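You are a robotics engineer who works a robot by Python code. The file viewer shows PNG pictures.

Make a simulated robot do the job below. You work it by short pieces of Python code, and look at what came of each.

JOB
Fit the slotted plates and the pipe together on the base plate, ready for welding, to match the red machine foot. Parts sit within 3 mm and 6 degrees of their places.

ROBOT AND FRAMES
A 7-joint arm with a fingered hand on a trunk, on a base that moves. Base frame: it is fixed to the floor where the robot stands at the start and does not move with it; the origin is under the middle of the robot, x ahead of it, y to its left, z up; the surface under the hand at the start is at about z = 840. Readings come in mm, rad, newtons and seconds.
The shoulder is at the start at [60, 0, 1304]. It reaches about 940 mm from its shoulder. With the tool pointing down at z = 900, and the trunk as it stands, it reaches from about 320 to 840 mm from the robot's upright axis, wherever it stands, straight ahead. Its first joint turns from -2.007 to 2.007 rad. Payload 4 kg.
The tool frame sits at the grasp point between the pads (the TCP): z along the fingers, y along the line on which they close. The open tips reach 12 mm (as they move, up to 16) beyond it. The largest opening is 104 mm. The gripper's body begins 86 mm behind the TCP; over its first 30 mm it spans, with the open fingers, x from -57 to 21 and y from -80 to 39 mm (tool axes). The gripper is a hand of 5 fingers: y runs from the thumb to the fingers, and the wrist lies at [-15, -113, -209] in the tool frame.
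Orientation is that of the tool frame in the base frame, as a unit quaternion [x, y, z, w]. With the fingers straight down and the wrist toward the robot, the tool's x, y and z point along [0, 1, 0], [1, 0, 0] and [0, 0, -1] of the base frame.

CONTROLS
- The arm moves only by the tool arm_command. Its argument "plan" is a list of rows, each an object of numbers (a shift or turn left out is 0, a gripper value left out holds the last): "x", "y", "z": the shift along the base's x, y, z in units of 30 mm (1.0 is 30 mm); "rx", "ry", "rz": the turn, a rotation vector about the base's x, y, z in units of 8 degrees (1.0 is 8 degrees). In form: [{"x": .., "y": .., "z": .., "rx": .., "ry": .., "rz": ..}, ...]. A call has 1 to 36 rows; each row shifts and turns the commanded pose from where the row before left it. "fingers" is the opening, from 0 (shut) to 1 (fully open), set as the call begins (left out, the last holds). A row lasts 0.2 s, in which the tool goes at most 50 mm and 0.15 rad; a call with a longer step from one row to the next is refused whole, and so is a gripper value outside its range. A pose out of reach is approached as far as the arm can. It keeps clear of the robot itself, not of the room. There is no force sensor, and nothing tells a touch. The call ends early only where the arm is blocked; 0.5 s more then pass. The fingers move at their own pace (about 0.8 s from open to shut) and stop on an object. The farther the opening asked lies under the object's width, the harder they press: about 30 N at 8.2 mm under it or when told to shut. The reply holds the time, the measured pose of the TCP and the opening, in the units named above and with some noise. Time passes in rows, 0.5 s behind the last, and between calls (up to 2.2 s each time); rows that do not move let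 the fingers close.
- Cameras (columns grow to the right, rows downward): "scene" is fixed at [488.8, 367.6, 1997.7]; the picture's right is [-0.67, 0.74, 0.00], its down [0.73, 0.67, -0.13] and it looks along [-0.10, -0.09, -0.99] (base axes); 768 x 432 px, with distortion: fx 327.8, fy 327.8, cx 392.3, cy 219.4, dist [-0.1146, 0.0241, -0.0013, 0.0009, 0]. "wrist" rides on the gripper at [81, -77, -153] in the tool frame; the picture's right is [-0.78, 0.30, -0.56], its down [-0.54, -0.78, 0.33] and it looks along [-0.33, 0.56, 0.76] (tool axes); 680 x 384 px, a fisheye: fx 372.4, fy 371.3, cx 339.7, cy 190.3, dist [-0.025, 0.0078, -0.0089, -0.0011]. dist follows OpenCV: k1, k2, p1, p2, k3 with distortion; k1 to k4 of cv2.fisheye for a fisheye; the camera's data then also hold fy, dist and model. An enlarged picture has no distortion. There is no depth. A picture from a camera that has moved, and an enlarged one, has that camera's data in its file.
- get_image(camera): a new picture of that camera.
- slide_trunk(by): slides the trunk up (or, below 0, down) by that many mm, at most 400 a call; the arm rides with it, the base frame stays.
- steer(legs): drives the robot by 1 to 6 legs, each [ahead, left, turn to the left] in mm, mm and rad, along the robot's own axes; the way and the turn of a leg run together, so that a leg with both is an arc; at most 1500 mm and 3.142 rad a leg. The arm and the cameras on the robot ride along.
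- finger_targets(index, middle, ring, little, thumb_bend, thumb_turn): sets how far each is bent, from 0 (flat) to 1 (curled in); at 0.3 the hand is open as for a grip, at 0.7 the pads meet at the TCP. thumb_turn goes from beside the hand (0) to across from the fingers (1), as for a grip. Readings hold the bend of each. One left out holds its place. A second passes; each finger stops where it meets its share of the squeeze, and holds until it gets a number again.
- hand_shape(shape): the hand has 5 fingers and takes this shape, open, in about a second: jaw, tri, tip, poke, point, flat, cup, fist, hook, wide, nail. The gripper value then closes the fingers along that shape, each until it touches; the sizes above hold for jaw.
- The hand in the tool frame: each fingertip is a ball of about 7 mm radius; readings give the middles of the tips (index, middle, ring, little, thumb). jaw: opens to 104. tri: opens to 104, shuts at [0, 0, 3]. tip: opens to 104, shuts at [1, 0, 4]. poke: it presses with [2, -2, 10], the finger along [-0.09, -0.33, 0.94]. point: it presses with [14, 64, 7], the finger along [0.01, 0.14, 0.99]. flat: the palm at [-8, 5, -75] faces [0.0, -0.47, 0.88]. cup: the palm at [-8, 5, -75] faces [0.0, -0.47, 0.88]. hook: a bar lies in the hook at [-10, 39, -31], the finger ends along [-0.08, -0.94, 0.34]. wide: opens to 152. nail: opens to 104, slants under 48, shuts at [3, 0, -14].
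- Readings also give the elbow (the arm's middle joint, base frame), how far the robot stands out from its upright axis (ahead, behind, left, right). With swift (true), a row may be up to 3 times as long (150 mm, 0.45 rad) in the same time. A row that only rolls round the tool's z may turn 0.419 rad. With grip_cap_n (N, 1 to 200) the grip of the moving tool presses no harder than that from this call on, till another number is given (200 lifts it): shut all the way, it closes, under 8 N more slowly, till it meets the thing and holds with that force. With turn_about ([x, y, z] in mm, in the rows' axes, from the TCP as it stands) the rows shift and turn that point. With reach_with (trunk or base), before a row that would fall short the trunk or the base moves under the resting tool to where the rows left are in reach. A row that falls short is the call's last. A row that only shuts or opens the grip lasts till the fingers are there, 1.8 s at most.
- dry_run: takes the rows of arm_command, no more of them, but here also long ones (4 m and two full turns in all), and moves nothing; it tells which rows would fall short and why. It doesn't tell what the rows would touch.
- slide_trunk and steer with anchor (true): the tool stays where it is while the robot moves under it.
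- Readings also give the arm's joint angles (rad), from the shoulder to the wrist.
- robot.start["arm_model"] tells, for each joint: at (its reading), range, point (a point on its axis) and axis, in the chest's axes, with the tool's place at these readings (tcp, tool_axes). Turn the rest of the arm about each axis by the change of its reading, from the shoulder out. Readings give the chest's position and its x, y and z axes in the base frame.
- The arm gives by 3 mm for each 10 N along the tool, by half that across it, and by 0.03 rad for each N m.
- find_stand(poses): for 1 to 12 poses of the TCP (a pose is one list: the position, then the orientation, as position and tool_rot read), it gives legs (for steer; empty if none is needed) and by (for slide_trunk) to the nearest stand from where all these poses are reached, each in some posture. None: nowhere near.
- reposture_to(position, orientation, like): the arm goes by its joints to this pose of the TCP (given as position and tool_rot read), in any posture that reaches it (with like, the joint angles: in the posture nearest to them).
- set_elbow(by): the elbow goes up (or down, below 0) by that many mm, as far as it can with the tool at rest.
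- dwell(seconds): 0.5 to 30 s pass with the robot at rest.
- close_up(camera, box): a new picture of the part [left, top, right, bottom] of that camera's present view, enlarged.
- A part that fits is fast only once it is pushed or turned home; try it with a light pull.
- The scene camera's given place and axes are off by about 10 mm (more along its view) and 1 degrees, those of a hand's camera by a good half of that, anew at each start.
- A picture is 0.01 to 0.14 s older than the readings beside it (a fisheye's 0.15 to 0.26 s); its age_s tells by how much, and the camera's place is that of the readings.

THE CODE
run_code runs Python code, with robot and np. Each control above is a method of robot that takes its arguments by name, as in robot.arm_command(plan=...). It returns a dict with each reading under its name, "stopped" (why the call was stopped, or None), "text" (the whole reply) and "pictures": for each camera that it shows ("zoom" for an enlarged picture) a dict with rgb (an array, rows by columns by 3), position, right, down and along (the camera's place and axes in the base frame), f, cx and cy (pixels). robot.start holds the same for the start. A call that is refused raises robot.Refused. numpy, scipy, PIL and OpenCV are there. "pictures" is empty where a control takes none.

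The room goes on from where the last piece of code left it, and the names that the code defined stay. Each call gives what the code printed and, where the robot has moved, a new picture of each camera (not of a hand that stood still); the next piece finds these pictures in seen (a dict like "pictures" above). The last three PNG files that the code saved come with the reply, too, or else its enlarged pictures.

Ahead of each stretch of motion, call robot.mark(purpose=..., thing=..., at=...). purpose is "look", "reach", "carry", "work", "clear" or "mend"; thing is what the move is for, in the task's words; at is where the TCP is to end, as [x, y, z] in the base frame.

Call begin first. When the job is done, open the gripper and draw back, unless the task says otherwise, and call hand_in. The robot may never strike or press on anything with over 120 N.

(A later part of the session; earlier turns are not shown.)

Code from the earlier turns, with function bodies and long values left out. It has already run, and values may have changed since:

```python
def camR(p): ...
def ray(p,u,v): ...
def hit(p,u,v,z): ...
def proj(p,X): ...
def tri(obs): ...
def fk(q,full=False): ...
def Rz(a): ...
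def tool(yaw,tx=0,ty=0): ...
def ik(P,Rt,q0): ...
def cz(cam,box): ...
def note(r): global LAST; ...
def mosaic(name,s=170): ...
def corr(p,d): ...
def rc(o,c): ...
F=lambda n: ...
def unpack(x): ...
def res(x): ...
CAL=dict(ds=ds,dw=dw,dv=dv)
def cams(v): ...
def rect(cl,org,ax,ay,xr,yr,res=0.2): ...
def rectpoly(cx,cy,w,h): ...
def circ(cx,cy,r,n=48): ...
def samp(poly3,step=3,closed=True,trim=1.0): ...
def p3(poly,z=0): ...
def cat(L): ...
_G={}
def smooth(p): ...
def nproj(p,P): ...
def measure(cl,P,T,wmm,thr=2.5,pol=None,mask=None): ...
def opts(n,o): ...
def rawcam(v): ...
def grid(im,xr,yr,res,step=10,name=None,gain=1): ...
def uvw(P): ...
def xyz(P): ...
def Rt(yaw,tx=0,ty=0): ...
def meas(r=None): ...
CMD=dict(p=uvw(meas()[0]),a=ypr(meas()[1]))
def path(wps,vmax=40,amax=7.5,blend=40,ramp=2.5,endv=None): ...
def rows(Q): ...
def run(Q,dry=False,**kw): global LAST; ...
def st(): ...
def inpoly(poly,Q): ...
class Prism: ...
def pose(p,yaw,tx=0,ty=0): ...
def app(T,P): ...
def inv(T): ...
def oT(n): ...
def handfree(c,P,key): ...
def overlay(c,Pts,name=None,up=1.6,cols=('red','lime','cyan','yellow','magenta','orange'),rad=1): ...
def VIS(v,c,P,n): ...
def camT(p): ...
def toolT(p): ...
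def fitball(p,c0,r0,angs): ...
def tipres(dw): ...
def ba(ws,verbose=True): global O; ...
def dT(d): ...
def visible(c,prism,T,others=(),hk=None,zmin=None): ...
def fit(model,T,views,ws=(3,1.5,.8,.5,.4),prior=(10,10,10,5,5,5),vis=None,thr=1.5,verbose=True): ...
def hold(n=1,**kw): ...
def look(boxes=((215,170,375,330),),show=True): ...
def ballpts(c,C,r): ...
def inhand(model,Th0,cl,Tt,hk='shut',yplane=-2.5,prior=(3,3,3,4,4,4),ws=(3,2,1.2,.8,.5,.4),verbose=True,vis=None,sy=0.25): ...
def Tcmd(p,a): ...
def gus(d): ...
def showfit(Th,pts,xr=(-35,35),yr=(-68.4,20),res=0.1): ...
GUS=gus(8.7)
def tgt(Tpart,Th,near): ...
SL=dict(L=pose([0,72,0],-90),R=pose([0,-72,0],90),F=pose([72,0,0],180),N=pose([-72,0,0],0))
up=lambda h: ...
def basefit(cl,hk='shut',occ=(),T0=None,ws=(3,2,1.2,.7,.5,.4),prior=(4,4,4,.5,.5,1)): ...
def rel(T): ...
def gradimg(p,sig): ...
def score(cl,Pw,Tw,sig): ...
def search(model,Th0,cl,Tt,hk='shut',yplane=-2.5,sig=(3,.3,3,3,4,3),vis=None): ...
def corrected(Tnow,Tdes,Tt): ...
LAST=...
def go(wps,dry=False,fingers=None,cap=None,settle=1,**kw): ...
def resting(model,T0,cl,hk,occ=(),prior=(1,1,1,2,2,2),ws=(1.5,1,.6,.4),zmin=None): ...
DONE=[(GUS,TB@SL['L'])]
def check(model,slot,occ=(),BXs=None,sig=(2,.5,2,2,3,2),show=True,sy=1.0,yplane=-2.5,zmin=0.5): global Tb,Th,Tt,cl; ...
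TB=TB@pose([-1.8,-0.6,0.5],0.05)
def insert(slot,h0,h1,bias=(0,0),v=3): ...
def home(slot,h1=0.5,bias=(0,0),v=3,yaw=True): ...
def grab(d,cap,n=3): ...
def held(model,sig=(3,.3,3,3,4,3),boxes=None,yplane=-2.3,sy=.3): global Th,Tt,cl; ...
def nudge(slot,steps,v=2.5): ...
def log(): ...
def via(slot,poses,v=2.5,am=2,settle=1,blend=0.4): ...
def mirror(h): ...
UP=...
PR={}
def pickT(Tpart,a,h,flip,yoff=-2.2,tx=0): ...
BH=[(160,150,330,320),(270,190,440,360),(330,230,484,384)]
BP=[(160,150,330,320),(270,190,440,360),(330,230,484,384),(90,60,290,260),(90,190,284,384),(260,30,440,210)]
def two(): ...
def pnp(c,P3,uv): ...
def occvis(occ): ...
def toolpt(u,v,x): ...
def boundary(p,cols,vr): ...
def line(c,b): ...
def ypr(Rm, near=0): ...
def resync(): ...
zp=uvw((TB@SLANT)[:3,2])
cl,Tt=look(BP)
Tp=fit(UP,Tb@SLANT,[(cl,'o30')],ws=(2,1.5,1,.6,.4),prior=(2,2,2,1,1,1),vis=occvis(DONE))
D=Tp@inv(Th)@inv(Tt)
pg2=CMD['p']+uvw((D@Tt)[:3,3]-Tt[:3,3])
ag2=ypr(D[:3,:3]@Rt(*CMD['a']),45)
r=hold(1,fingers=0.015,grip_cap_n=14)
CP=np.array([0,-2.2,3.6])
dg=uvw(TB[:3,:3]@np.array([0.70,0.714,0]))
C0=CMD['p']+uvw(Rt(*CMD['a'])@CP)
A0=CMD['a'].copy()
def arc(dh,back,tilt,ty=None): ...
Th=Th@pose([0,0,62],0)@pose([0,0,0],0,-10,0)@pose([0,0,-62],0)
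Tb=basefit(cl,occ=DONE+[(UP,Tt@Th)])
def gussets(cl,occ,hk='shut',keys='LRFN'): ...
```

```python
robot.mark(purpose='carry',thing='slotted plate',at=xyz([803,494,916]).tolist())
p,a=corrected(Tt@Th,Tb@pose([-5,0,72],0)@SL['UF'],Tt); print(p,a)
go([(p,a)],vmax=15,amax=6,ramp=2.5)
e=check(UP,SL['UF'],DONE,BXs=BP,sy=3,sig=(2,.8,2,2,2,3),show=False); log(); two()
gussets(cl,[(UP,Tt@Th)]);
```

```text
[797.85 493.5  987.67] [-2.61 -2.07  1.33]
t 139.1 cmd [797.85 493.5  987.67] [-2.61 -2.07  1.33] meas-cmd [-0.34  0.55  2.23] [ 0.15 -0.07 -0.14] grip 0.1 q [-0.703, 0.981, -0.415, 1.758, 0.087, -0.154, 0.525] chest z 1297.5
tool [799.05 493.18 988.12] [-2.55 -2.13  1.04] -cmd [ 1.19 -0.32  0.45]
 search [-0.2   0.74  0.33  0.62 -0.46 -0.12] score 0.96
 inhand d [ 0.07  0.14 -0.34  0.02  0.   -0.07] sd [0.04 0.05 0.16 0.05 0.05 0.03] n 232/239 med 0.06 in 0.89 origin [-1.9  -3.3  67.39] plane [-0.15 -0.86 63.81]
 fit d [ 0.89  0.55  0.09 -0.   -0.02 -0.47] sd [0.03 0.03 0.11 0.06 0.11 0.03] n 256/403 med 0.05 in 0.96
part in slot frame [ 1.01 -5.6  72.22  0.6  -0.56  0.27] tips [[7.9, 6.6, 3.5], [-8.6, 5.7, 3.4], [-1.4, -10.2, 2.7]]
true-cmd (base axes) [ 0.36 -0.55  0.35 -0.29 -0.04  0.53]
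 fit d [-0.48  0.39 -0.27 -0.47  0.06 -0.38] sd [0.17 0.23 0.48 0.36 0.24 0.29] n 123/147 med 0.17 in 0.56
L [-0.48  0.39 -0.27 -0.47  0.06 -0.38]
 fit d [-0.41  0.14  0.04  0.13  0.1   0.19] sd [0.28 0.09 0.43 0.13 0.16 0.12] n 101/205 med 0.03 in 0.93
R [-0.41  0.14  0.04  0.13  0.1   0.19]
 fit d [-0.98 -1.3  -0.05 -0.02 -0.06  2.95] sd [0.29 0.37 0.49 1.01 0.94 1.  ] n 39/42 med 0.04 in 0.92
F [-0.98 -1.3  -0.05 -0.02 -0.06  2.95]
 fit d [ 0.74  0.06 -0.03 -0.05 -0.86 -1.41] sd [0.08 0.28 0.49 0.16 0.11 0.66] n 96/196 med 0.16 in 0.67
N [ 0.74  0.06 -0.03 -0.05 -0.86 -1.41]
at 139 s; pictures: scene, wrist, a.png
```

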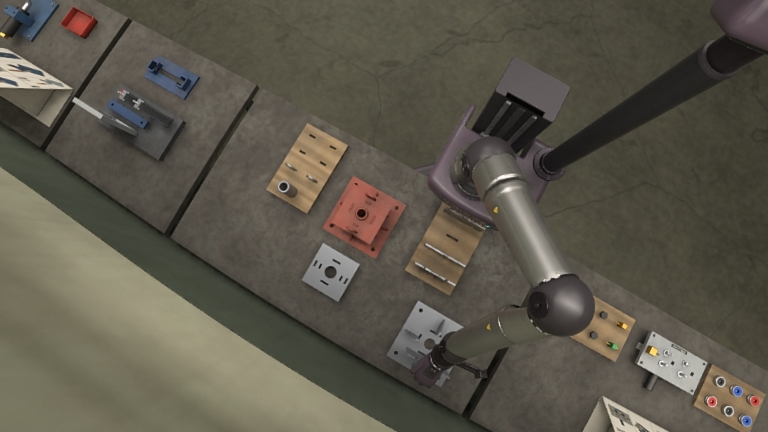

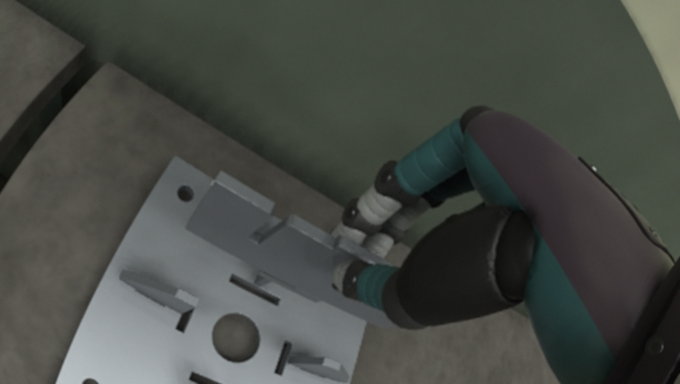

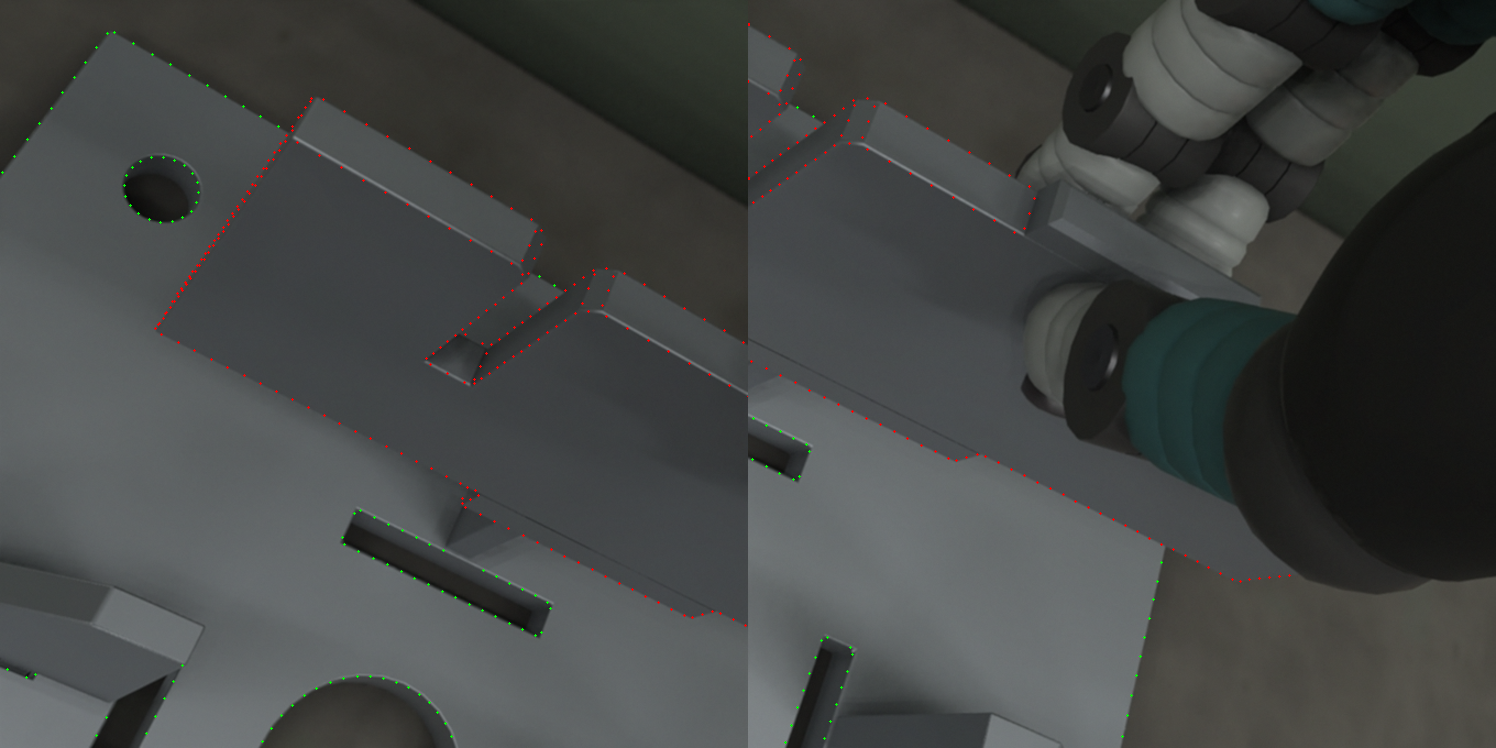

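```python
via(SL['UF'],[(0,-4,50,0,0,0),(0,-3,25,0,0,0),(0,-0.8,13,0,0,0)],v=11,blend=8)
e=check(UP,SL['UF'],DONE,BXs=BP,sy=3,sig=(1.5,.8,1.5,1.5,1.5,2),show=False); log(); two()
```

```text
t 141.0 cmd [803.39 493.7  928.44] [-2.89 -1.45  1.88] meas-cmd [-1.47  2.12  1.06] [ 0.27 -0.08 -0.14] grip 0.1 q [-0.665, 1.136, -0.375, 1.672, 0.11, -0.218, 0.539] chest z 1297.5
tool [803.07 495.07 929.67] [-2.75 -1.59  1.61] -cmd [-0.32  1.37  1.23]
 search [ 0.18  0.92 -0.59 -0.32 -0.03 -0.24] score 0.96
 inhand d [ 0.01  0.07  0.24 -0.05 -0.1   0.14] sd [0.04 0.05 0.15 0.04 0.05 0.03] n 229/239 med 0.05 in 0.93 origin [-2.14 -3.54 67.72] plane [-0.24 -1.05 64.16]
 fit d [-0.39  1.04  0.23  0.   -0.04  0.04] sd [0.03 0.04 0.11 0.05 0.08 0.03] n 237/408 med 0.08 in 0.98
part in slot frame [-0.61 -1.21 13.27 -0.32 -0.1  -0.53] tips [[7.9, 6.6, 3.5], [-8.6, 5.7, 3.4], [-1.4, -10.2, 2.7]]
true-cmd (base axes) [ 0.11  0.29  0.97 -0.27 -0.08  0.1 ]
at 141 s; pictures: scene, wrist, a.png
```

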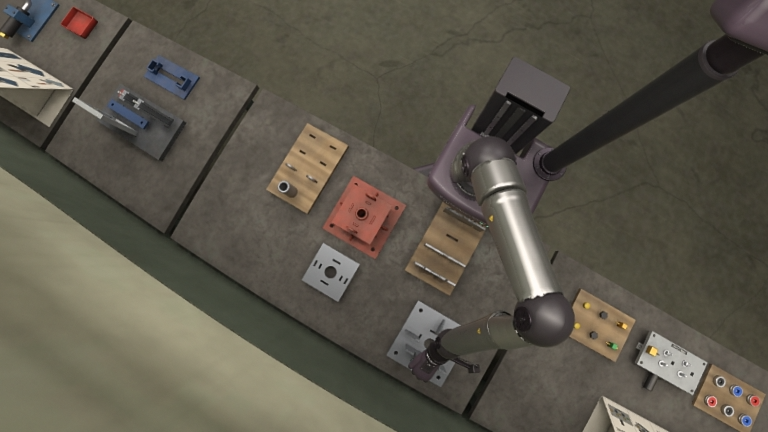

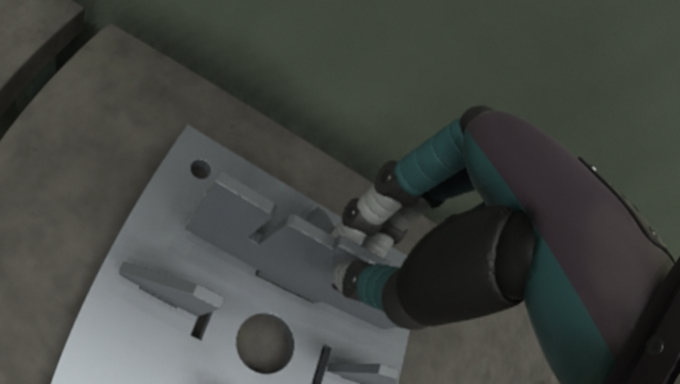

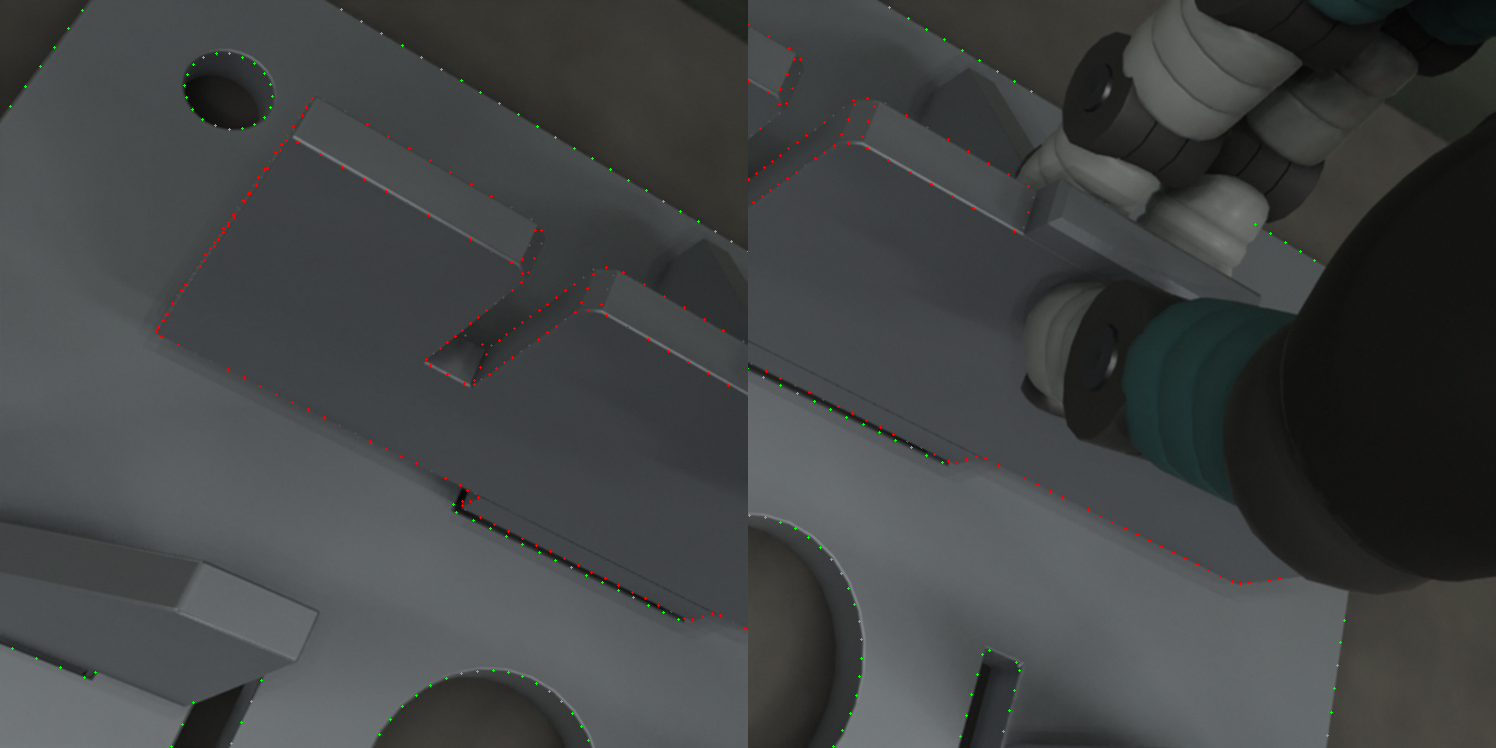

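```python
via(SL['UF'],[(0,0,11.3,-0.3,0,0)],v=2)
e=check(UP,SL['UF'],DONE,BXs=BP,sy=3,sig=(1,.8,1,1,1,1.5),show=False); log(); two()
```

```text
t 142.0 cmd [804.55 492.97 926.47] [-2.36 -1.48  1.98] meas-cmd [0.65 0.17 1.53] [-0.33 -0.06 -0.25] grip 0.1 q [-0.658, 1.141, -0.374, 1.665, 0.108, -0.218, 0.539] chest z 1297.5
tool [805.06 493.93 928.94] [-2.72 -1.5   1.62] -cmd [0.51 0.96 2.47]
 search [ 0.06  0.95 -0.1  -0.17  0.13 -0.16] score 0.95
 inhand d [-0.09  0.04  0.14 -0.03  0.01  0.16] sd [0.04 0.05 0.15 0.04 0.05 0.03] n 230/239 med 0.04 in 0.95 origin [-1.97 -3.78 67.69] plane [-0.22 -1.03 64.12]
 fit d [ 0.34 -0.03  1.56  0.03  0.05  0.06] sd [0.03 0.04 0.11 0.05 0.08 0.03] n 239/408 med 0.07 in 0.98
part in slot frame [-0.75 -0.29 11.32 -0.52  0.02 -0.52] tips [[7.9, 6.6, 3.5], [-8.6, 5.7, 3.4], [-1.4, -10.2, 2.7]]
true-cmd (base axes) [ 0.08  0.99  0.95 -0.4  -0.06 -0.42]
at 142 s; pictures: scene, wrist, a.png
```

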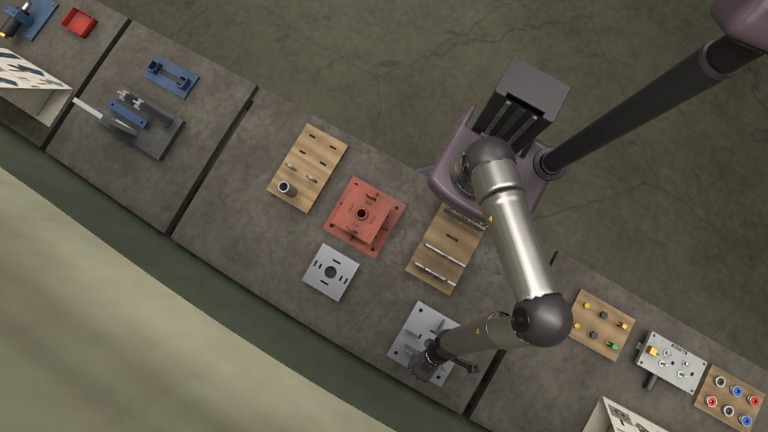

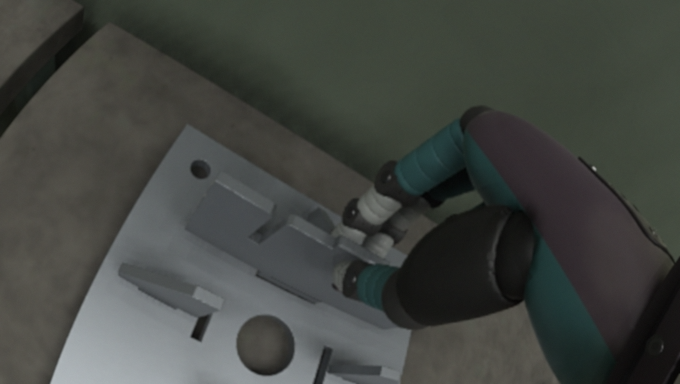

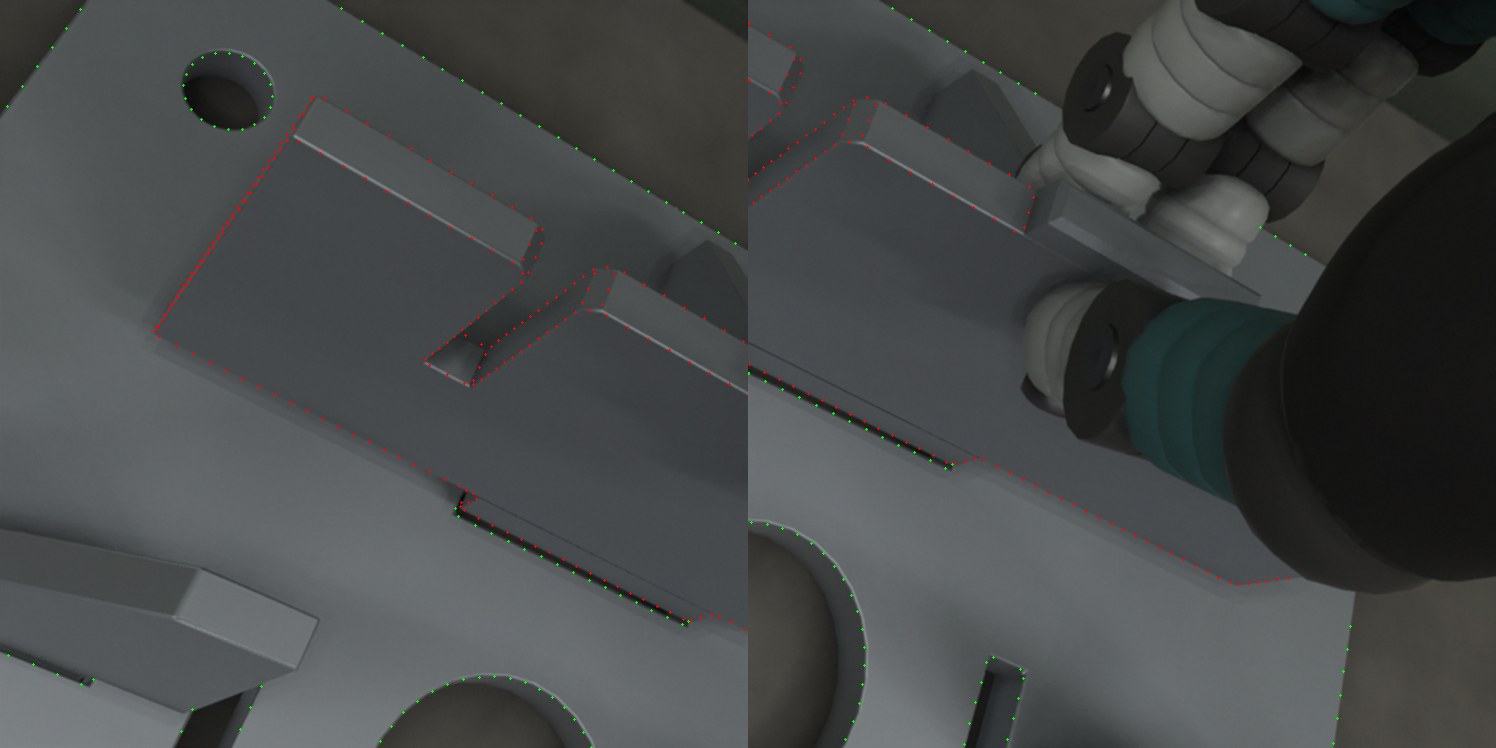

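```python
via(SL['UF'],[(0,-0.1,11,-0.5,0,0),(0,-0.1,7,-0.5,0,0)],v=2)
e=check(UP,SL['UF'],DONE,BXs=BP,sy=3,sig=(1,.8,1,1,1,1.5),show=False); log(); two()
```

```text
t 143.1 cmd [804.7  492.26 922.15] [-1.85 -1.5   1.96] meas-cmd [-1.18  1.56  0.85] [-0.04 -0.23 -0.09] grip 0.1 q [-0.646, 1.15, -0.361, 1.665, 0.094, -0.243, 0.532] chest z 1297.5
tool [804.36 491.95 923.12] [-1.88 -1.93  1.71] -cmd [-0.34 -0.32  0.97]

Python died in this piece (out of memory, or a crash in a library). The names are as they were before it; the robot is as its last call left it.
at 143 s; pictures: scene, wrist, 443_zoom.png, 444_zoom.png, 445_zoom.png
```

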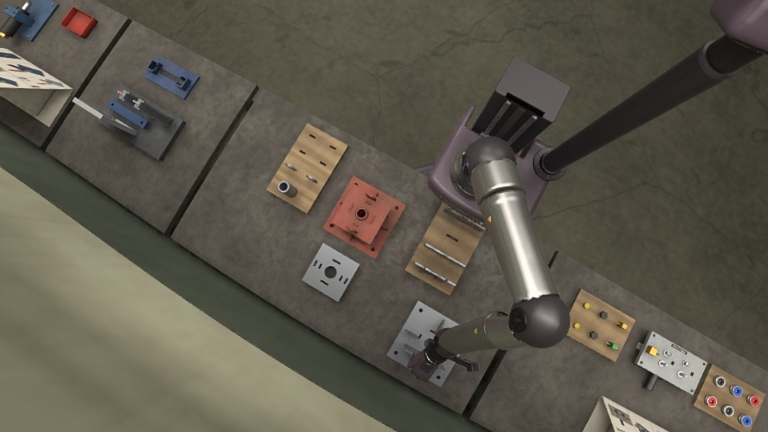

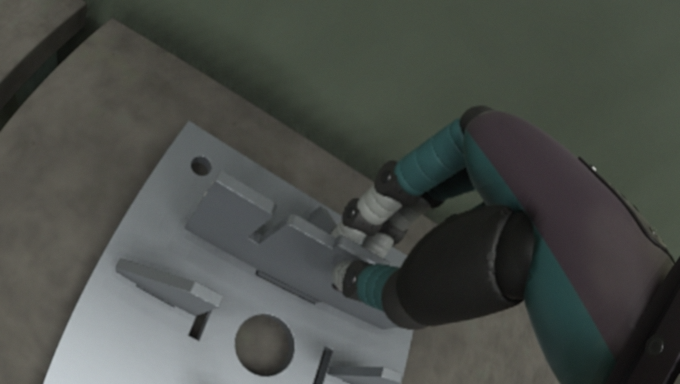

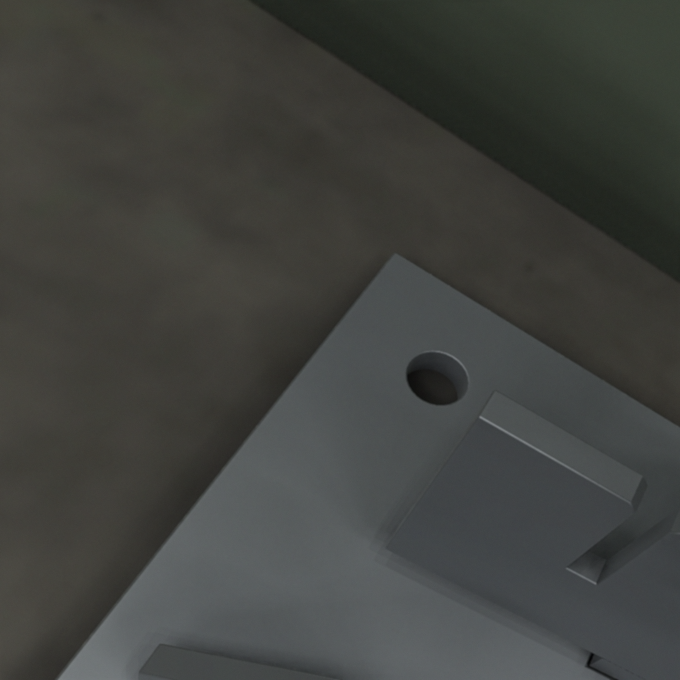

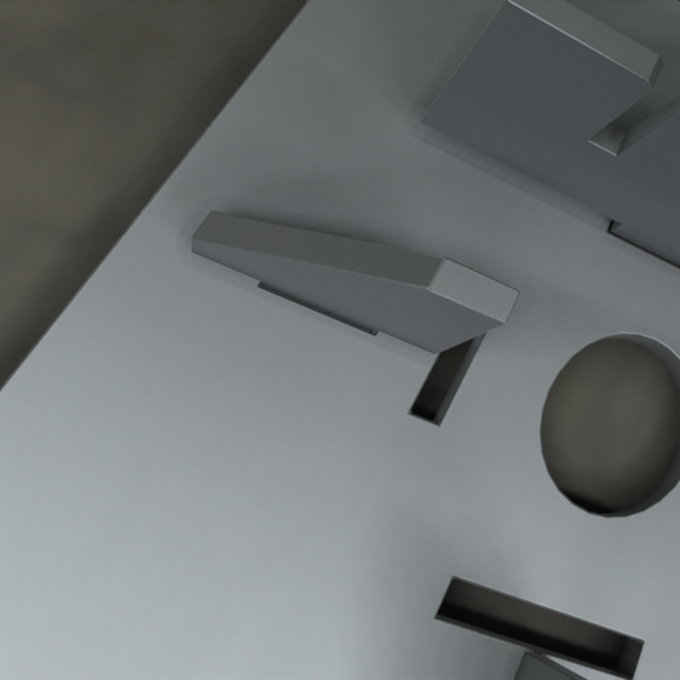

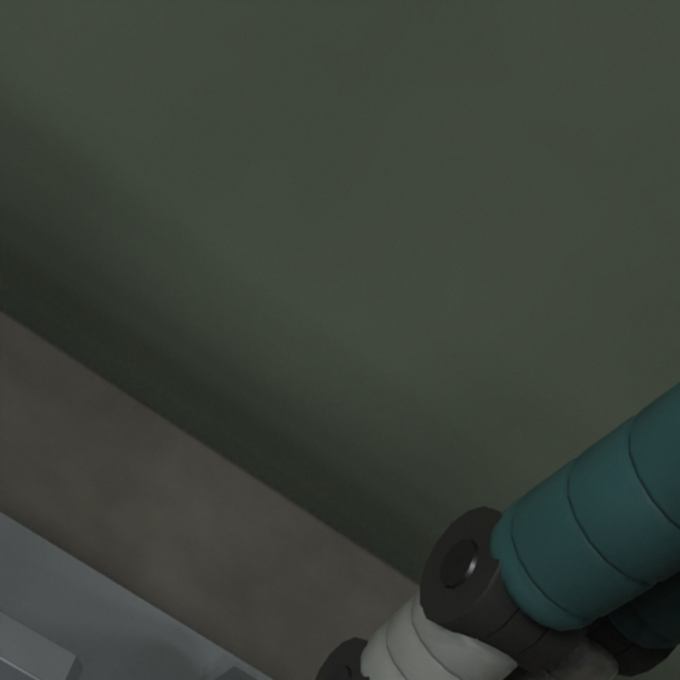

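```python
_G.clear(); import gc; gc.collect()
CMD['p']=np.array([804.7,492.26,922.15]); CMD['a']=np.array([-1.85,-1.5,1.96])
def look(boxes=((215,170,375,330),),show=True):
    _G.clear()
    L=[cz('wrist',b) for b in boxes]; Tt=toolT(L[0]); print('tool',uvw(Tt[:3,3]),ypr(Tt[:3,:3],CMD['a'][0]),'-cmd',uvw(Tt[:3,3])-CMD['p'])
    return [corr(p,CAL['dw']) for p in L],Tt
e=check(UP,SL['UF'],DONE,BXs=BP,sy=3,sig=(1,.8,1,1,1,1.5),show=False); log(); two()
```

```text
tool [804.36 491.95 923.12] [-1.88 -1.93  1.71] -cmd [-0.34 -0.31  0.97]
 search [-0.01  0.83  0.05  0.11  0.15 -0.04] score 0.96
 inhand d [-0.06  0.1  -0.06 -0.11  0.05  0.07] sd [0.04 0.05 0.15 0.05 0.05 0.03] n 207/218 med 0.04 in 0.97 origin [-1.74 -3.77 67.71] plane [-0.21 -1.05 64.13]
 fit d [-0.57 -0.62 -0.75  0.03 -0.06 -0.01] sd [0.04 0.04 0.11 0.05 0.08 0.03] n 231/406 med 0.08 in 0.98
part in slot frame [ 0.31  0.5   7.7  -0.2   0.3   0.4 ] tips [[7.9, 6.6, 3.5], [-8.6, 5.7, 3.4], [-1.4, -10.2, 2.7]]
true-cmd (base axes) [ 0.31  0.34  1.67 -0.29 -0.36 -0.04]
at 143 s; pictures: a.png
```

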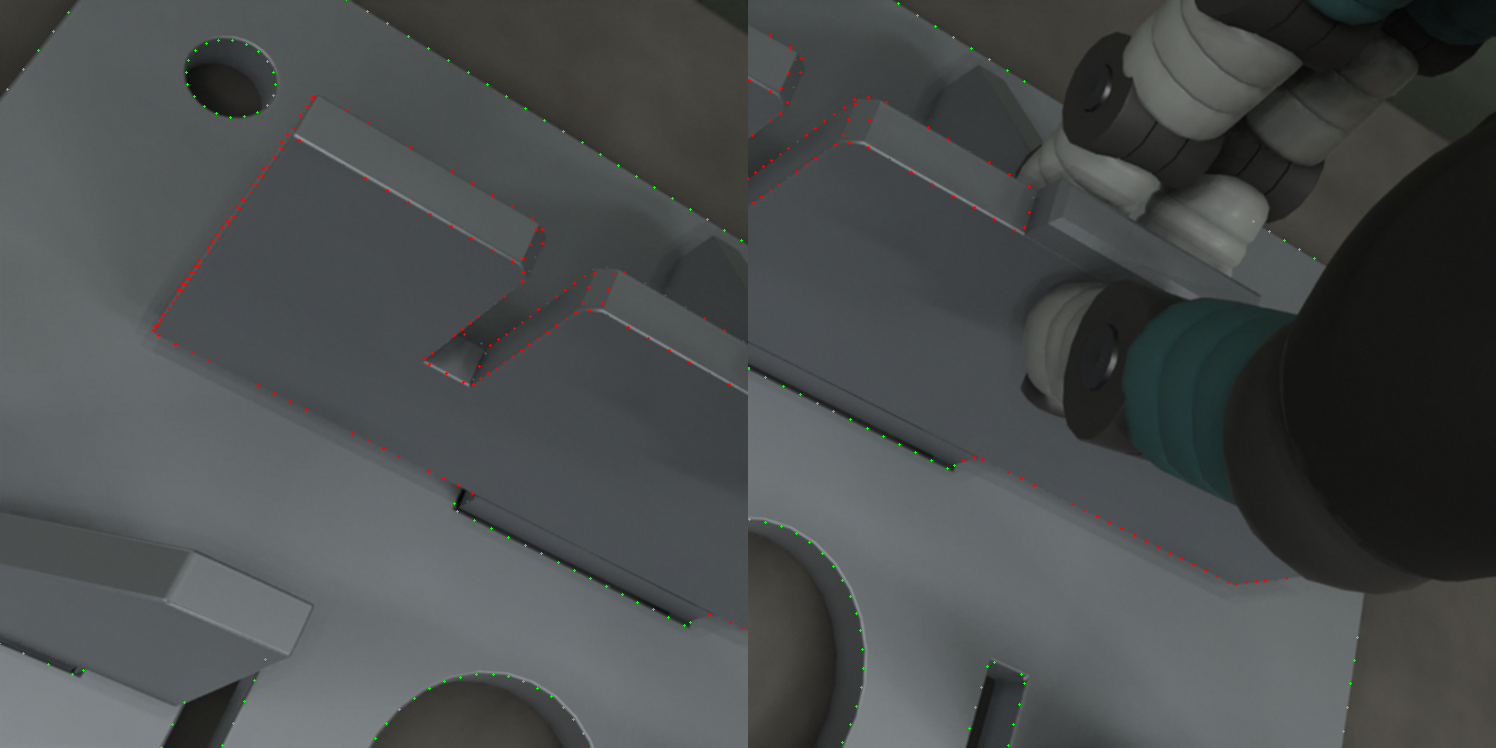

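```python
via(SL['UF'],[(0.2,0.3,5,-0.2,0.2,0.2),(0,0,0.6,0,0,-0.15)],v=2.5)
e=check(UP,SL['UF'],DONE,BXs=BP,sy=3,sig=(1,.8,1,1,1,1.5),show=False); log(); two()
```

```text
t 144.4 cmd [803.98 492.93 915.06] [-2.4  -1.71  1.66] meas-cmd [-0.08 -0.11  1.74] [ 0.03 -0.15  0.04] grip 0.1 q [-0.656, 1.171, -0.368, 1.655, 0.113, -0.243, 0.538] chest z 1297.6
tool [804.85 492.63 916.47] [-2.53 -1.84  1.66] -cmd [ 0.87 -0.3   1.41]
 search [ 0.2   1.04 -0.45  0.08 -0.05 -0.1 ] score 0.96
 inhand d [-0.01 -0.43 -0.3  -0.76 -0.02  0.35] sd [0.06 0.13 0.27 0.19 0.08 0.07] n 159/169 med 0.05 in 0.97 origin [-2.01 -4.15 68.44] plane [-0.4  -1.47 64.87]
 fit d [ 0.32 -0.36  0.26  0.02  0.02 -0.1 ] sd [0.04 0.05 0.12 0.06 0.09 0.03] n 225/395 med 0.08 in 0.97
part in slot frame [ 0.09 -0.37 -0.65 -0.89  0.21  0.1 ] tips [[8.8, 4.8, 3.8], [-8.6, 5.7, 3.4], [-1.4, -10.2, 2.7]]
true-cmd (base axes) [ 0.53  0.17  1.17 -0.02 -0.16 -0.04]
at 144 s; pictures: scene, wrist, a.png
```

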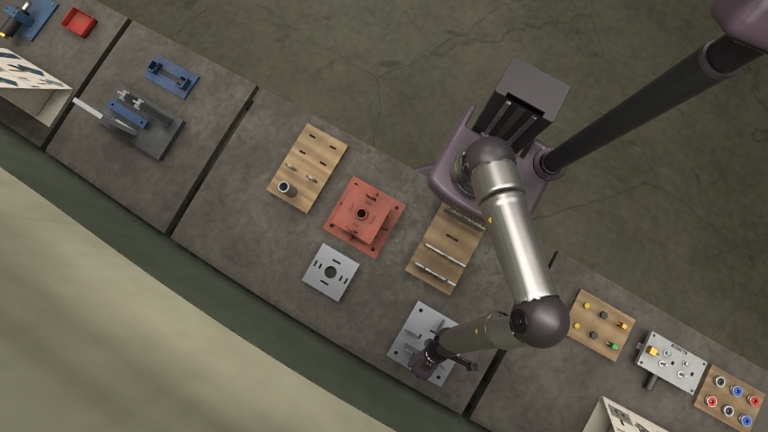

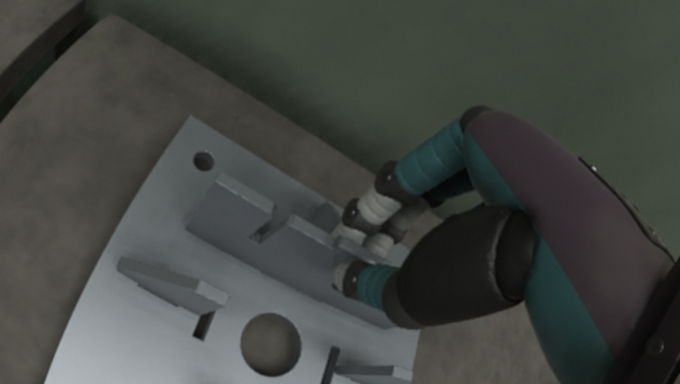

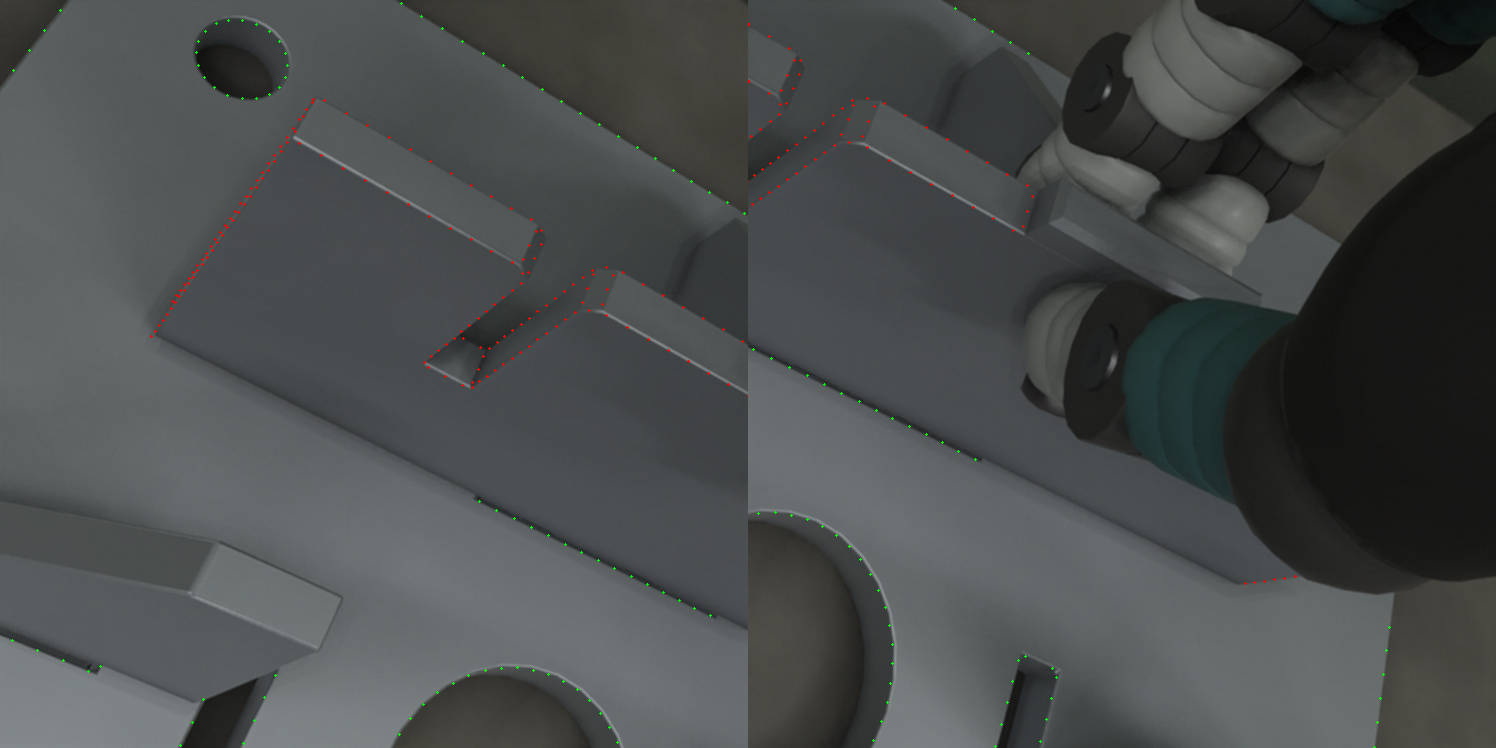

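```python
robot.mark(purpose='clear',thing='slotted plate',at=xyz(CMD['p']+[0,0,60]).tolist())
hold(1,fingers=0.27)
cl,Tt=look(BP); Tb=basefit(cl,'o30',occ=DONE+[(UP,TB@SL['UF'])]); T=resting(UP,Tb@SL['UF'],cl,'o30',occ=DONE,prior=(1,1,.2,2,.2,2)); print('seated',rel(inv(Tb@SL['UF'])@T))
overlay(cl[0],[app(T,UP.P)[fit.last[0][1]]],'a.png',up=1.0)
DONE.append((UP,TB@SL['UF']))
Th=pickT(None,0,69,False,tx=-2); p,a=tgt(PR['B4'],Th,0); print(p,a)
W=[(CMD['p']+[0,0,65],CMD['a']),(p+[0,0,60],a),(p-[0,0,1],a)]
go(W,dry=True,blend=[35,35])
p2,a2=tgt(TB@pose([0,0,72],0)@pose([-42,0,0],90),Th,0)
go(W+[(p+[0,0,85],a),(p2,a2)],dry=True,blend=5,vmax=60)
```

```text
t 146.1 cmd [803.98 492.93 915.06] [-2.4  -1.71  1.66] meas-cmd [-0.77 -0.47  0.24] [ 0.03 -0.15  0.04] grip 30.1 q [-0.656, 1.173, -0.368, 1.653, 0.113, -0.244, 0.538] chest z 1297.5
tool [804.48 493.35 915.83] [-2.4  -1.82  1.67] -cmd [0.5  0.43 0.77]
 fit d [ 0.79 -0.06  0.65 -0.03 -0.03  0.04] sd [0.04 0.05 0.11 0.09 0.09 0.04] n 201/367 med 0.08 in 0.97
 fit d [-0.12  0.    0.01  0.1   0.12  0.04] sd [0.06 0.12 0.17 0.07 0.07 0.11] n 184/190 med 0.05 in 0.91
seated [-0.12  0.    0.01  0.1   0.12  0.04]
[544.59 383.4  925.12] [-0.21 -2.   -0.  ]
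13 every row is in reach
fingertips at the last pose, as now bent (base frame): [[465.0, 507.0, 922.0], [468.0, 490.0, 922.0], [442.0, 468.0, 980.0], [443.0, 457.0, 986.0], [425.0, 490.0, 922.0]]
15 every row is in reach
fingertips at the last pose, as now bent (base frame): [[612.0, 654.0, 987.0], [616.0, 638.0, 987.0], [589.0, 616.0, 1046.0], [590.0, 605.0, 1052.0], [572.0, 638.0, 987.0]]
at 146 s; pictures: scene, wrist, a.png
```

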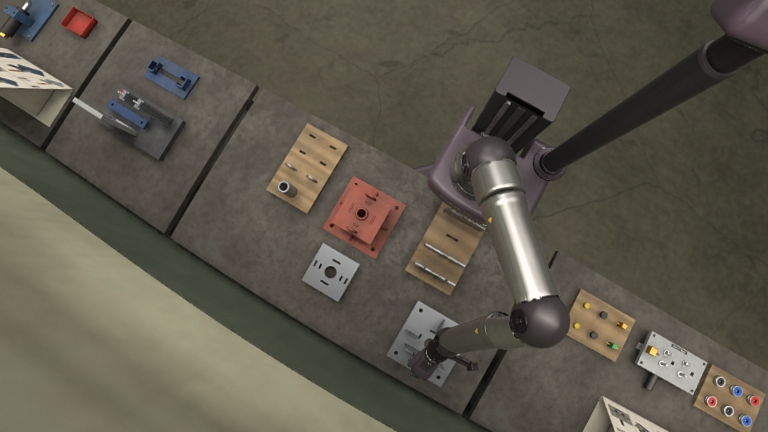

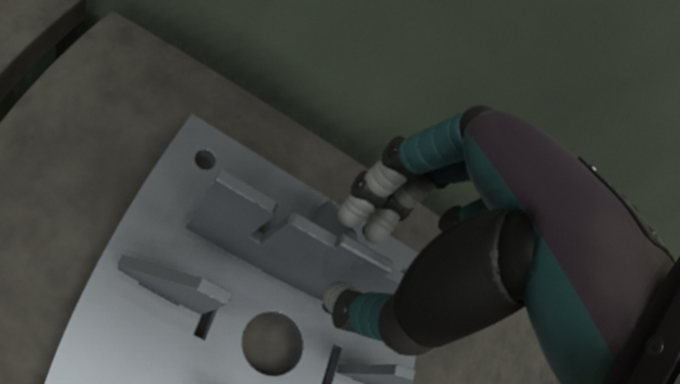

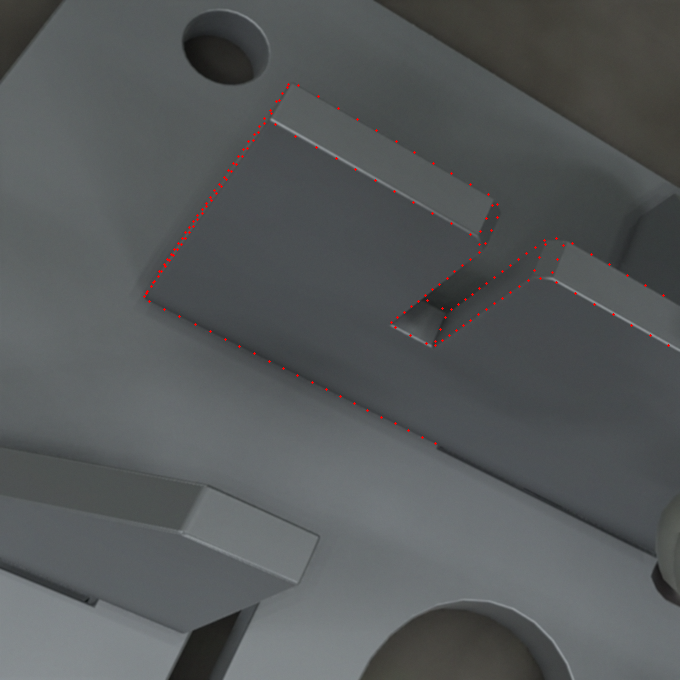

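```python
Th=pickT(None,0,70,False,tx=-2); p,a=tgt(PR['B4'],Th,0)
robot.mark(purpose='reach',thing='slotted plate',at=xyz(p).tolist())
go([(CMD['p']+[0,0,65],CMD['a']),(p+[0,0,60],a),(p-[0,0,1],a)],blend=[35,35])
cl,Tt=look(BP)
T=resting(UP,PR['B4'],cl,'o30',prior=(3,3,3,1,1,1),ws=(3,2,1,.6,.4)); print('in tool',rel(inv(Th)@inv(Tt)@T))
overlay(cl[0],[app(T,UP.P)[fit.last[0][1]]],'a.png',up=1.0);
```

```text
t 149.2 cmd [544.59 383.4  925.12] [-0.21 -2.   -0.  ] meas-cmd [-1.21  1.7   1.58] [-0.21 -0.09 -0.23] grip 30.1 q [-0.717, 1.218, -0.284, 2.454, 0.171, -1.066, 0.567] chest z 1304.4
tool [544.4  385.   925.21] [-0.36 -2.02 -0.29] -cmd [-0.19  1.6   0.08]
 fit d [ 0.62  1.37 -0.45  0.21 -0.1   0.06] sd [0.07 0.28 0.3  0.25 0.09 0.13] n 163/166 med 0.07 in 0.96
in tool [-0.64  1.2   0.46  0.23 -0.39  0.22]
at 149 s; pictures: scene, wrist, a.png
```

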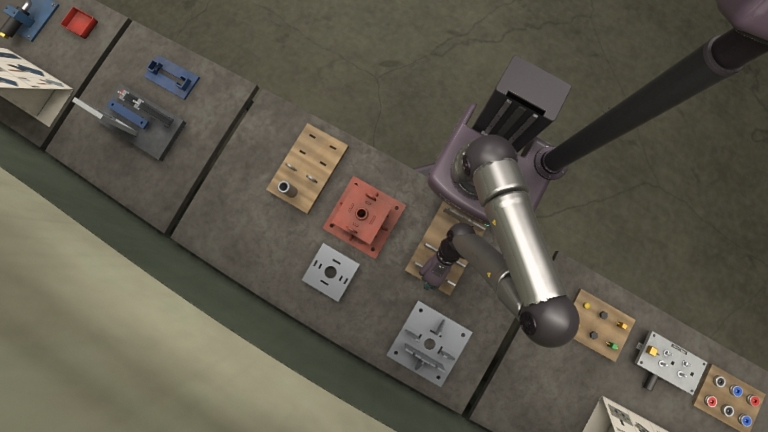

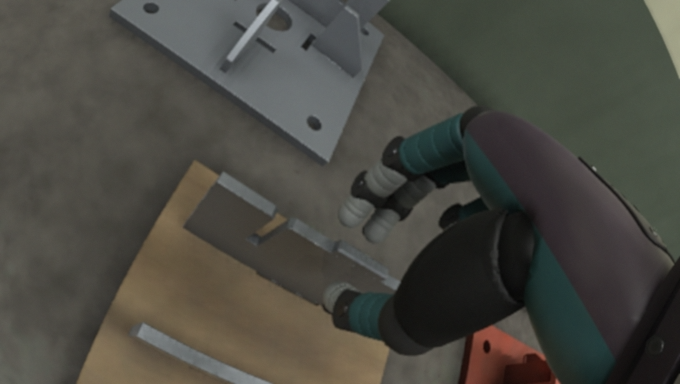

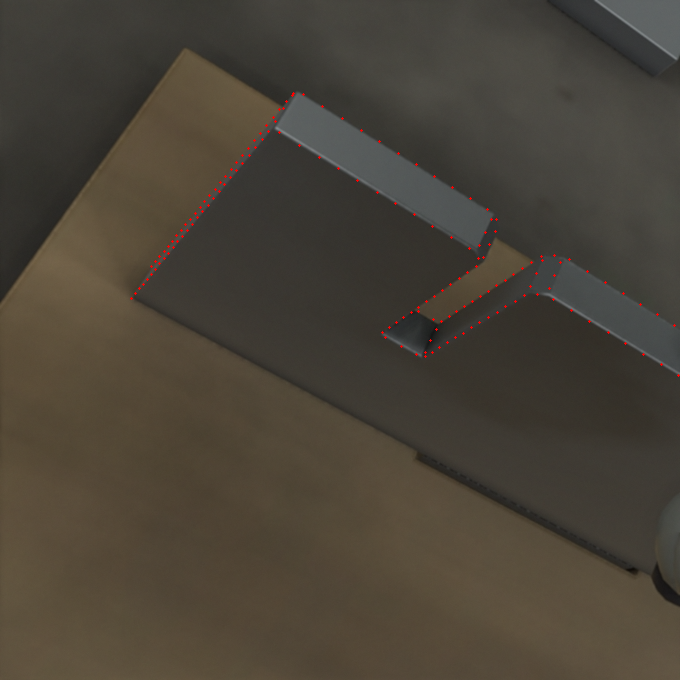

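```python
def grab(d,cap=14,f=0.015):
    p=CMD['p']+np.array(d,float); r=run(np.array([np.r_[p,CMD['a']]]*2),fingers=f,grip_cap_n=cap); r=hold(1); print(r['fingertips'],r['bend'])
grab([-1.6,-0.5,0])
robot.mark(purpose='carry',thing='slotted plate',at=xyz([721,494,918]).tolist())
r=go([(CMD['p']+[0,0,45],CMD['a'])],vmax=14,ramp=2.5,settle=0); print(r['fingertips'],r['bend'])
held(UP,boxes=BH,sig=(2,1,2,3,2,3),sy=3); SL['UN']=pose([-42,0,0],90); print(tgt(TB@SL['UN'],Th,0))
```

```text
t 150.3 cmd [542.99 382.9  925.12] [-0.21 -2.   -0.  ] meas-cmd [-1.28  1.65  1.78] [-0.12 -0.1  -0.23] grip 2.4 q [-0.719, 1.218, -0.284, 2.459, 0.173, -1.072, 0.567] chest z 1304.4
t 151.2 cmd [542.99 382.9  925.12] [-0.21 -2.   -0.  ] meas-cmd [-1.19  2.04  1.38] [-0.12 -0.1  -0.23] grip 0.6 q [-0.719, 1.22, -0.283, 2.457, 0.173, -1.072, 0.567] chest z 1304.3
[[8.8, 6.3, 4.9], [-10.0, 5.7, 4.8], [-25.5, -6.8, -59.4], [-34.7, -9.1, -66.3], [0.0, -9.6, 3.4]] [0.7, 0.7, 0.98, 0.99, 0.69, 1.0]
t 152.8 cmd [542.99 382.9  970.12] [-0.21 -2.   -0.  ] meas-cmd [-0.77  1.64  1.28] [-0.12 -0.1  -0.23] grip 0.4 q [-0.737, 1.047, -0.337, 2.543, 0.124, -0.99, 0.55] chest z 1309.1
[[8.8, 6.3, 4.9], [-10.2, 5.0, 5.0], [-26.2, -5.2, -66.2], [-37.5, -4.9, -70.9], [0.0, -9.6, 3.4]] [0.7, 0.7, 1.0, 1.0, 0.69, 1.0]
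tool [541.61 382.78 971.67] [-0.42 -1.95 -0.34] -cmd [-1.38 -0.12  1.55]
 search [-1.51 -0.47  0.54  0.37 -1.27 -2.98] score 0.94
 inhand d [ 0.17 -0.03 -0.14  0.07 -0.19  0.02] sd [0.04 0.04 0.1  0.04 0.04 0.03] n 249/262 med 0.03 in 0.98 origin [ 0.14 -4.49 69.53] plane [ 1.52  0.65 65.95]
(array([720.51, 496.39, 917.95]), array([ 1.98, -2.39, -1.47]))
at 153 s; pictures: scene, wrist, a.png
```

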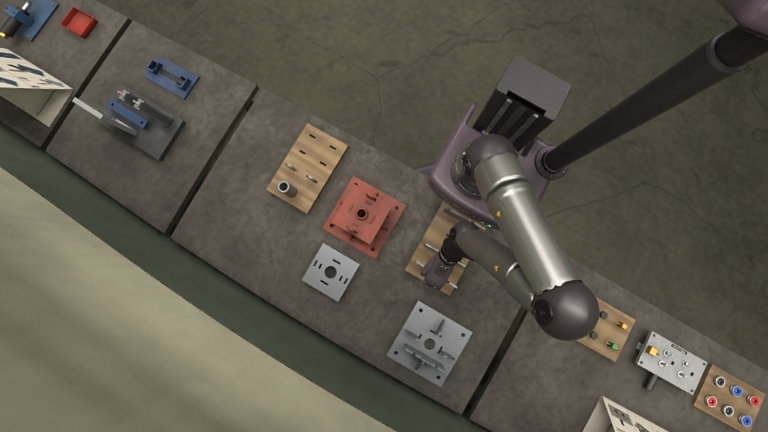

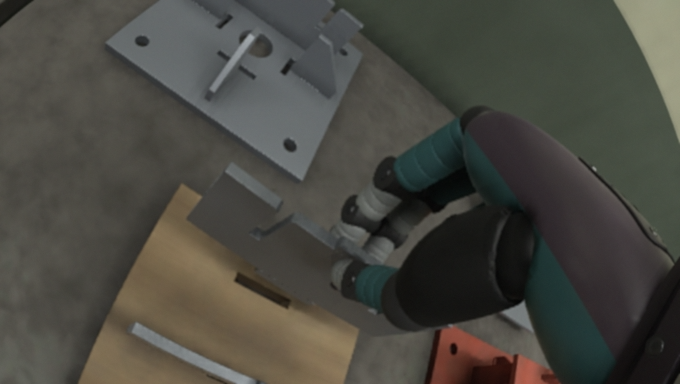

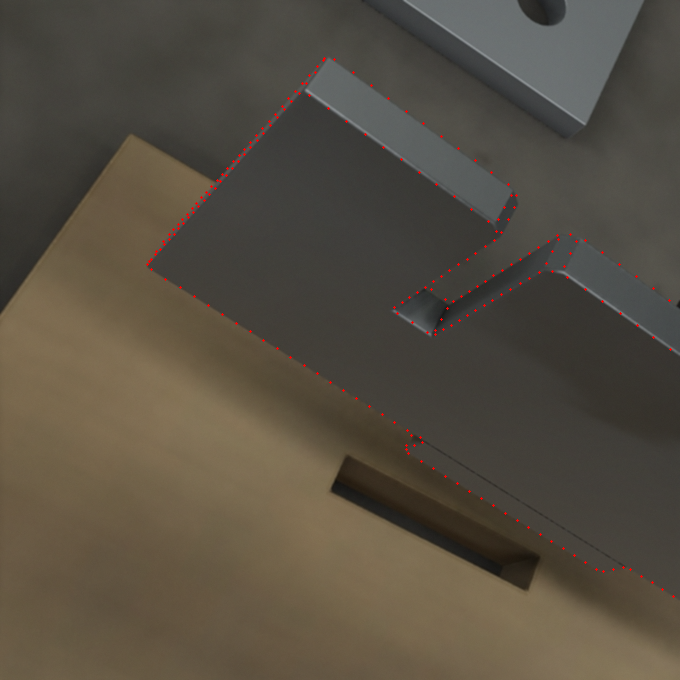

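```python
p,a=tgt(TB@pose([5,0,74],0)@SL['UN'],Th,0)
go([(CMD['p']+[25,15,32],CMD['a']),(p+[-25,-12,10],a),(p,a)],blend=[25,20],vmax=28,ramp=3)
e=check(UP,SL['UN'],DONE,BXs=BP,sy=3,sig=(2,.8,2,2,2,3),show=False); log(); two()
```

```text
t 155.5 cmd [725.51 496.3  991.95] [ 1.98 -2.39 -1.47] meas-cmd [1.41 0.21 0.75] [-0.11  0.   -0.3 ] grip 0.3 q [-0.826, 0.937, -0.426, 1.969, 0.215, -0.295, 0.393] chest z 1309.1
tool [725.49 497.51 992.5 ] [ 1.72 -2.38 -1.86] -cmd [-0.02  1.21  0.55]
 search [ 0.01 -0.95 -0.33 -0.2  -0.64 -0.36] score 0.94
 inhand d [-0.05 -0.01  0.   -0.02  0.06  0.03] sd [0.04 0.05 0.11 0.04 0.04 0.03] n 245/263 med 0.04 in 0.98 origin [ 0.82 -4.12 69.87] plane [ 1.48  0.94 66.27]
 fit d [ 0.24  1.06 -0.29  0.    0.   -0.05] sd [0.03 0.03 0.08 0.06 0.05 0.02] n 251/294 med 0.04 in 0.95
part in slot frame [ 0.34 -5.05 74.51 -0.23 -0.19 -0.54] tips [[7.6, 6.0, 3.9], [-10.2, 5.0, 5.0], [0.0, -9.6, 3.4]]
true-cmd (base axes) [-0.3   0.12  0.84 -0.39 -0.01 -0.22]
at 156 s; pictures: scene, wrist, a.png
```

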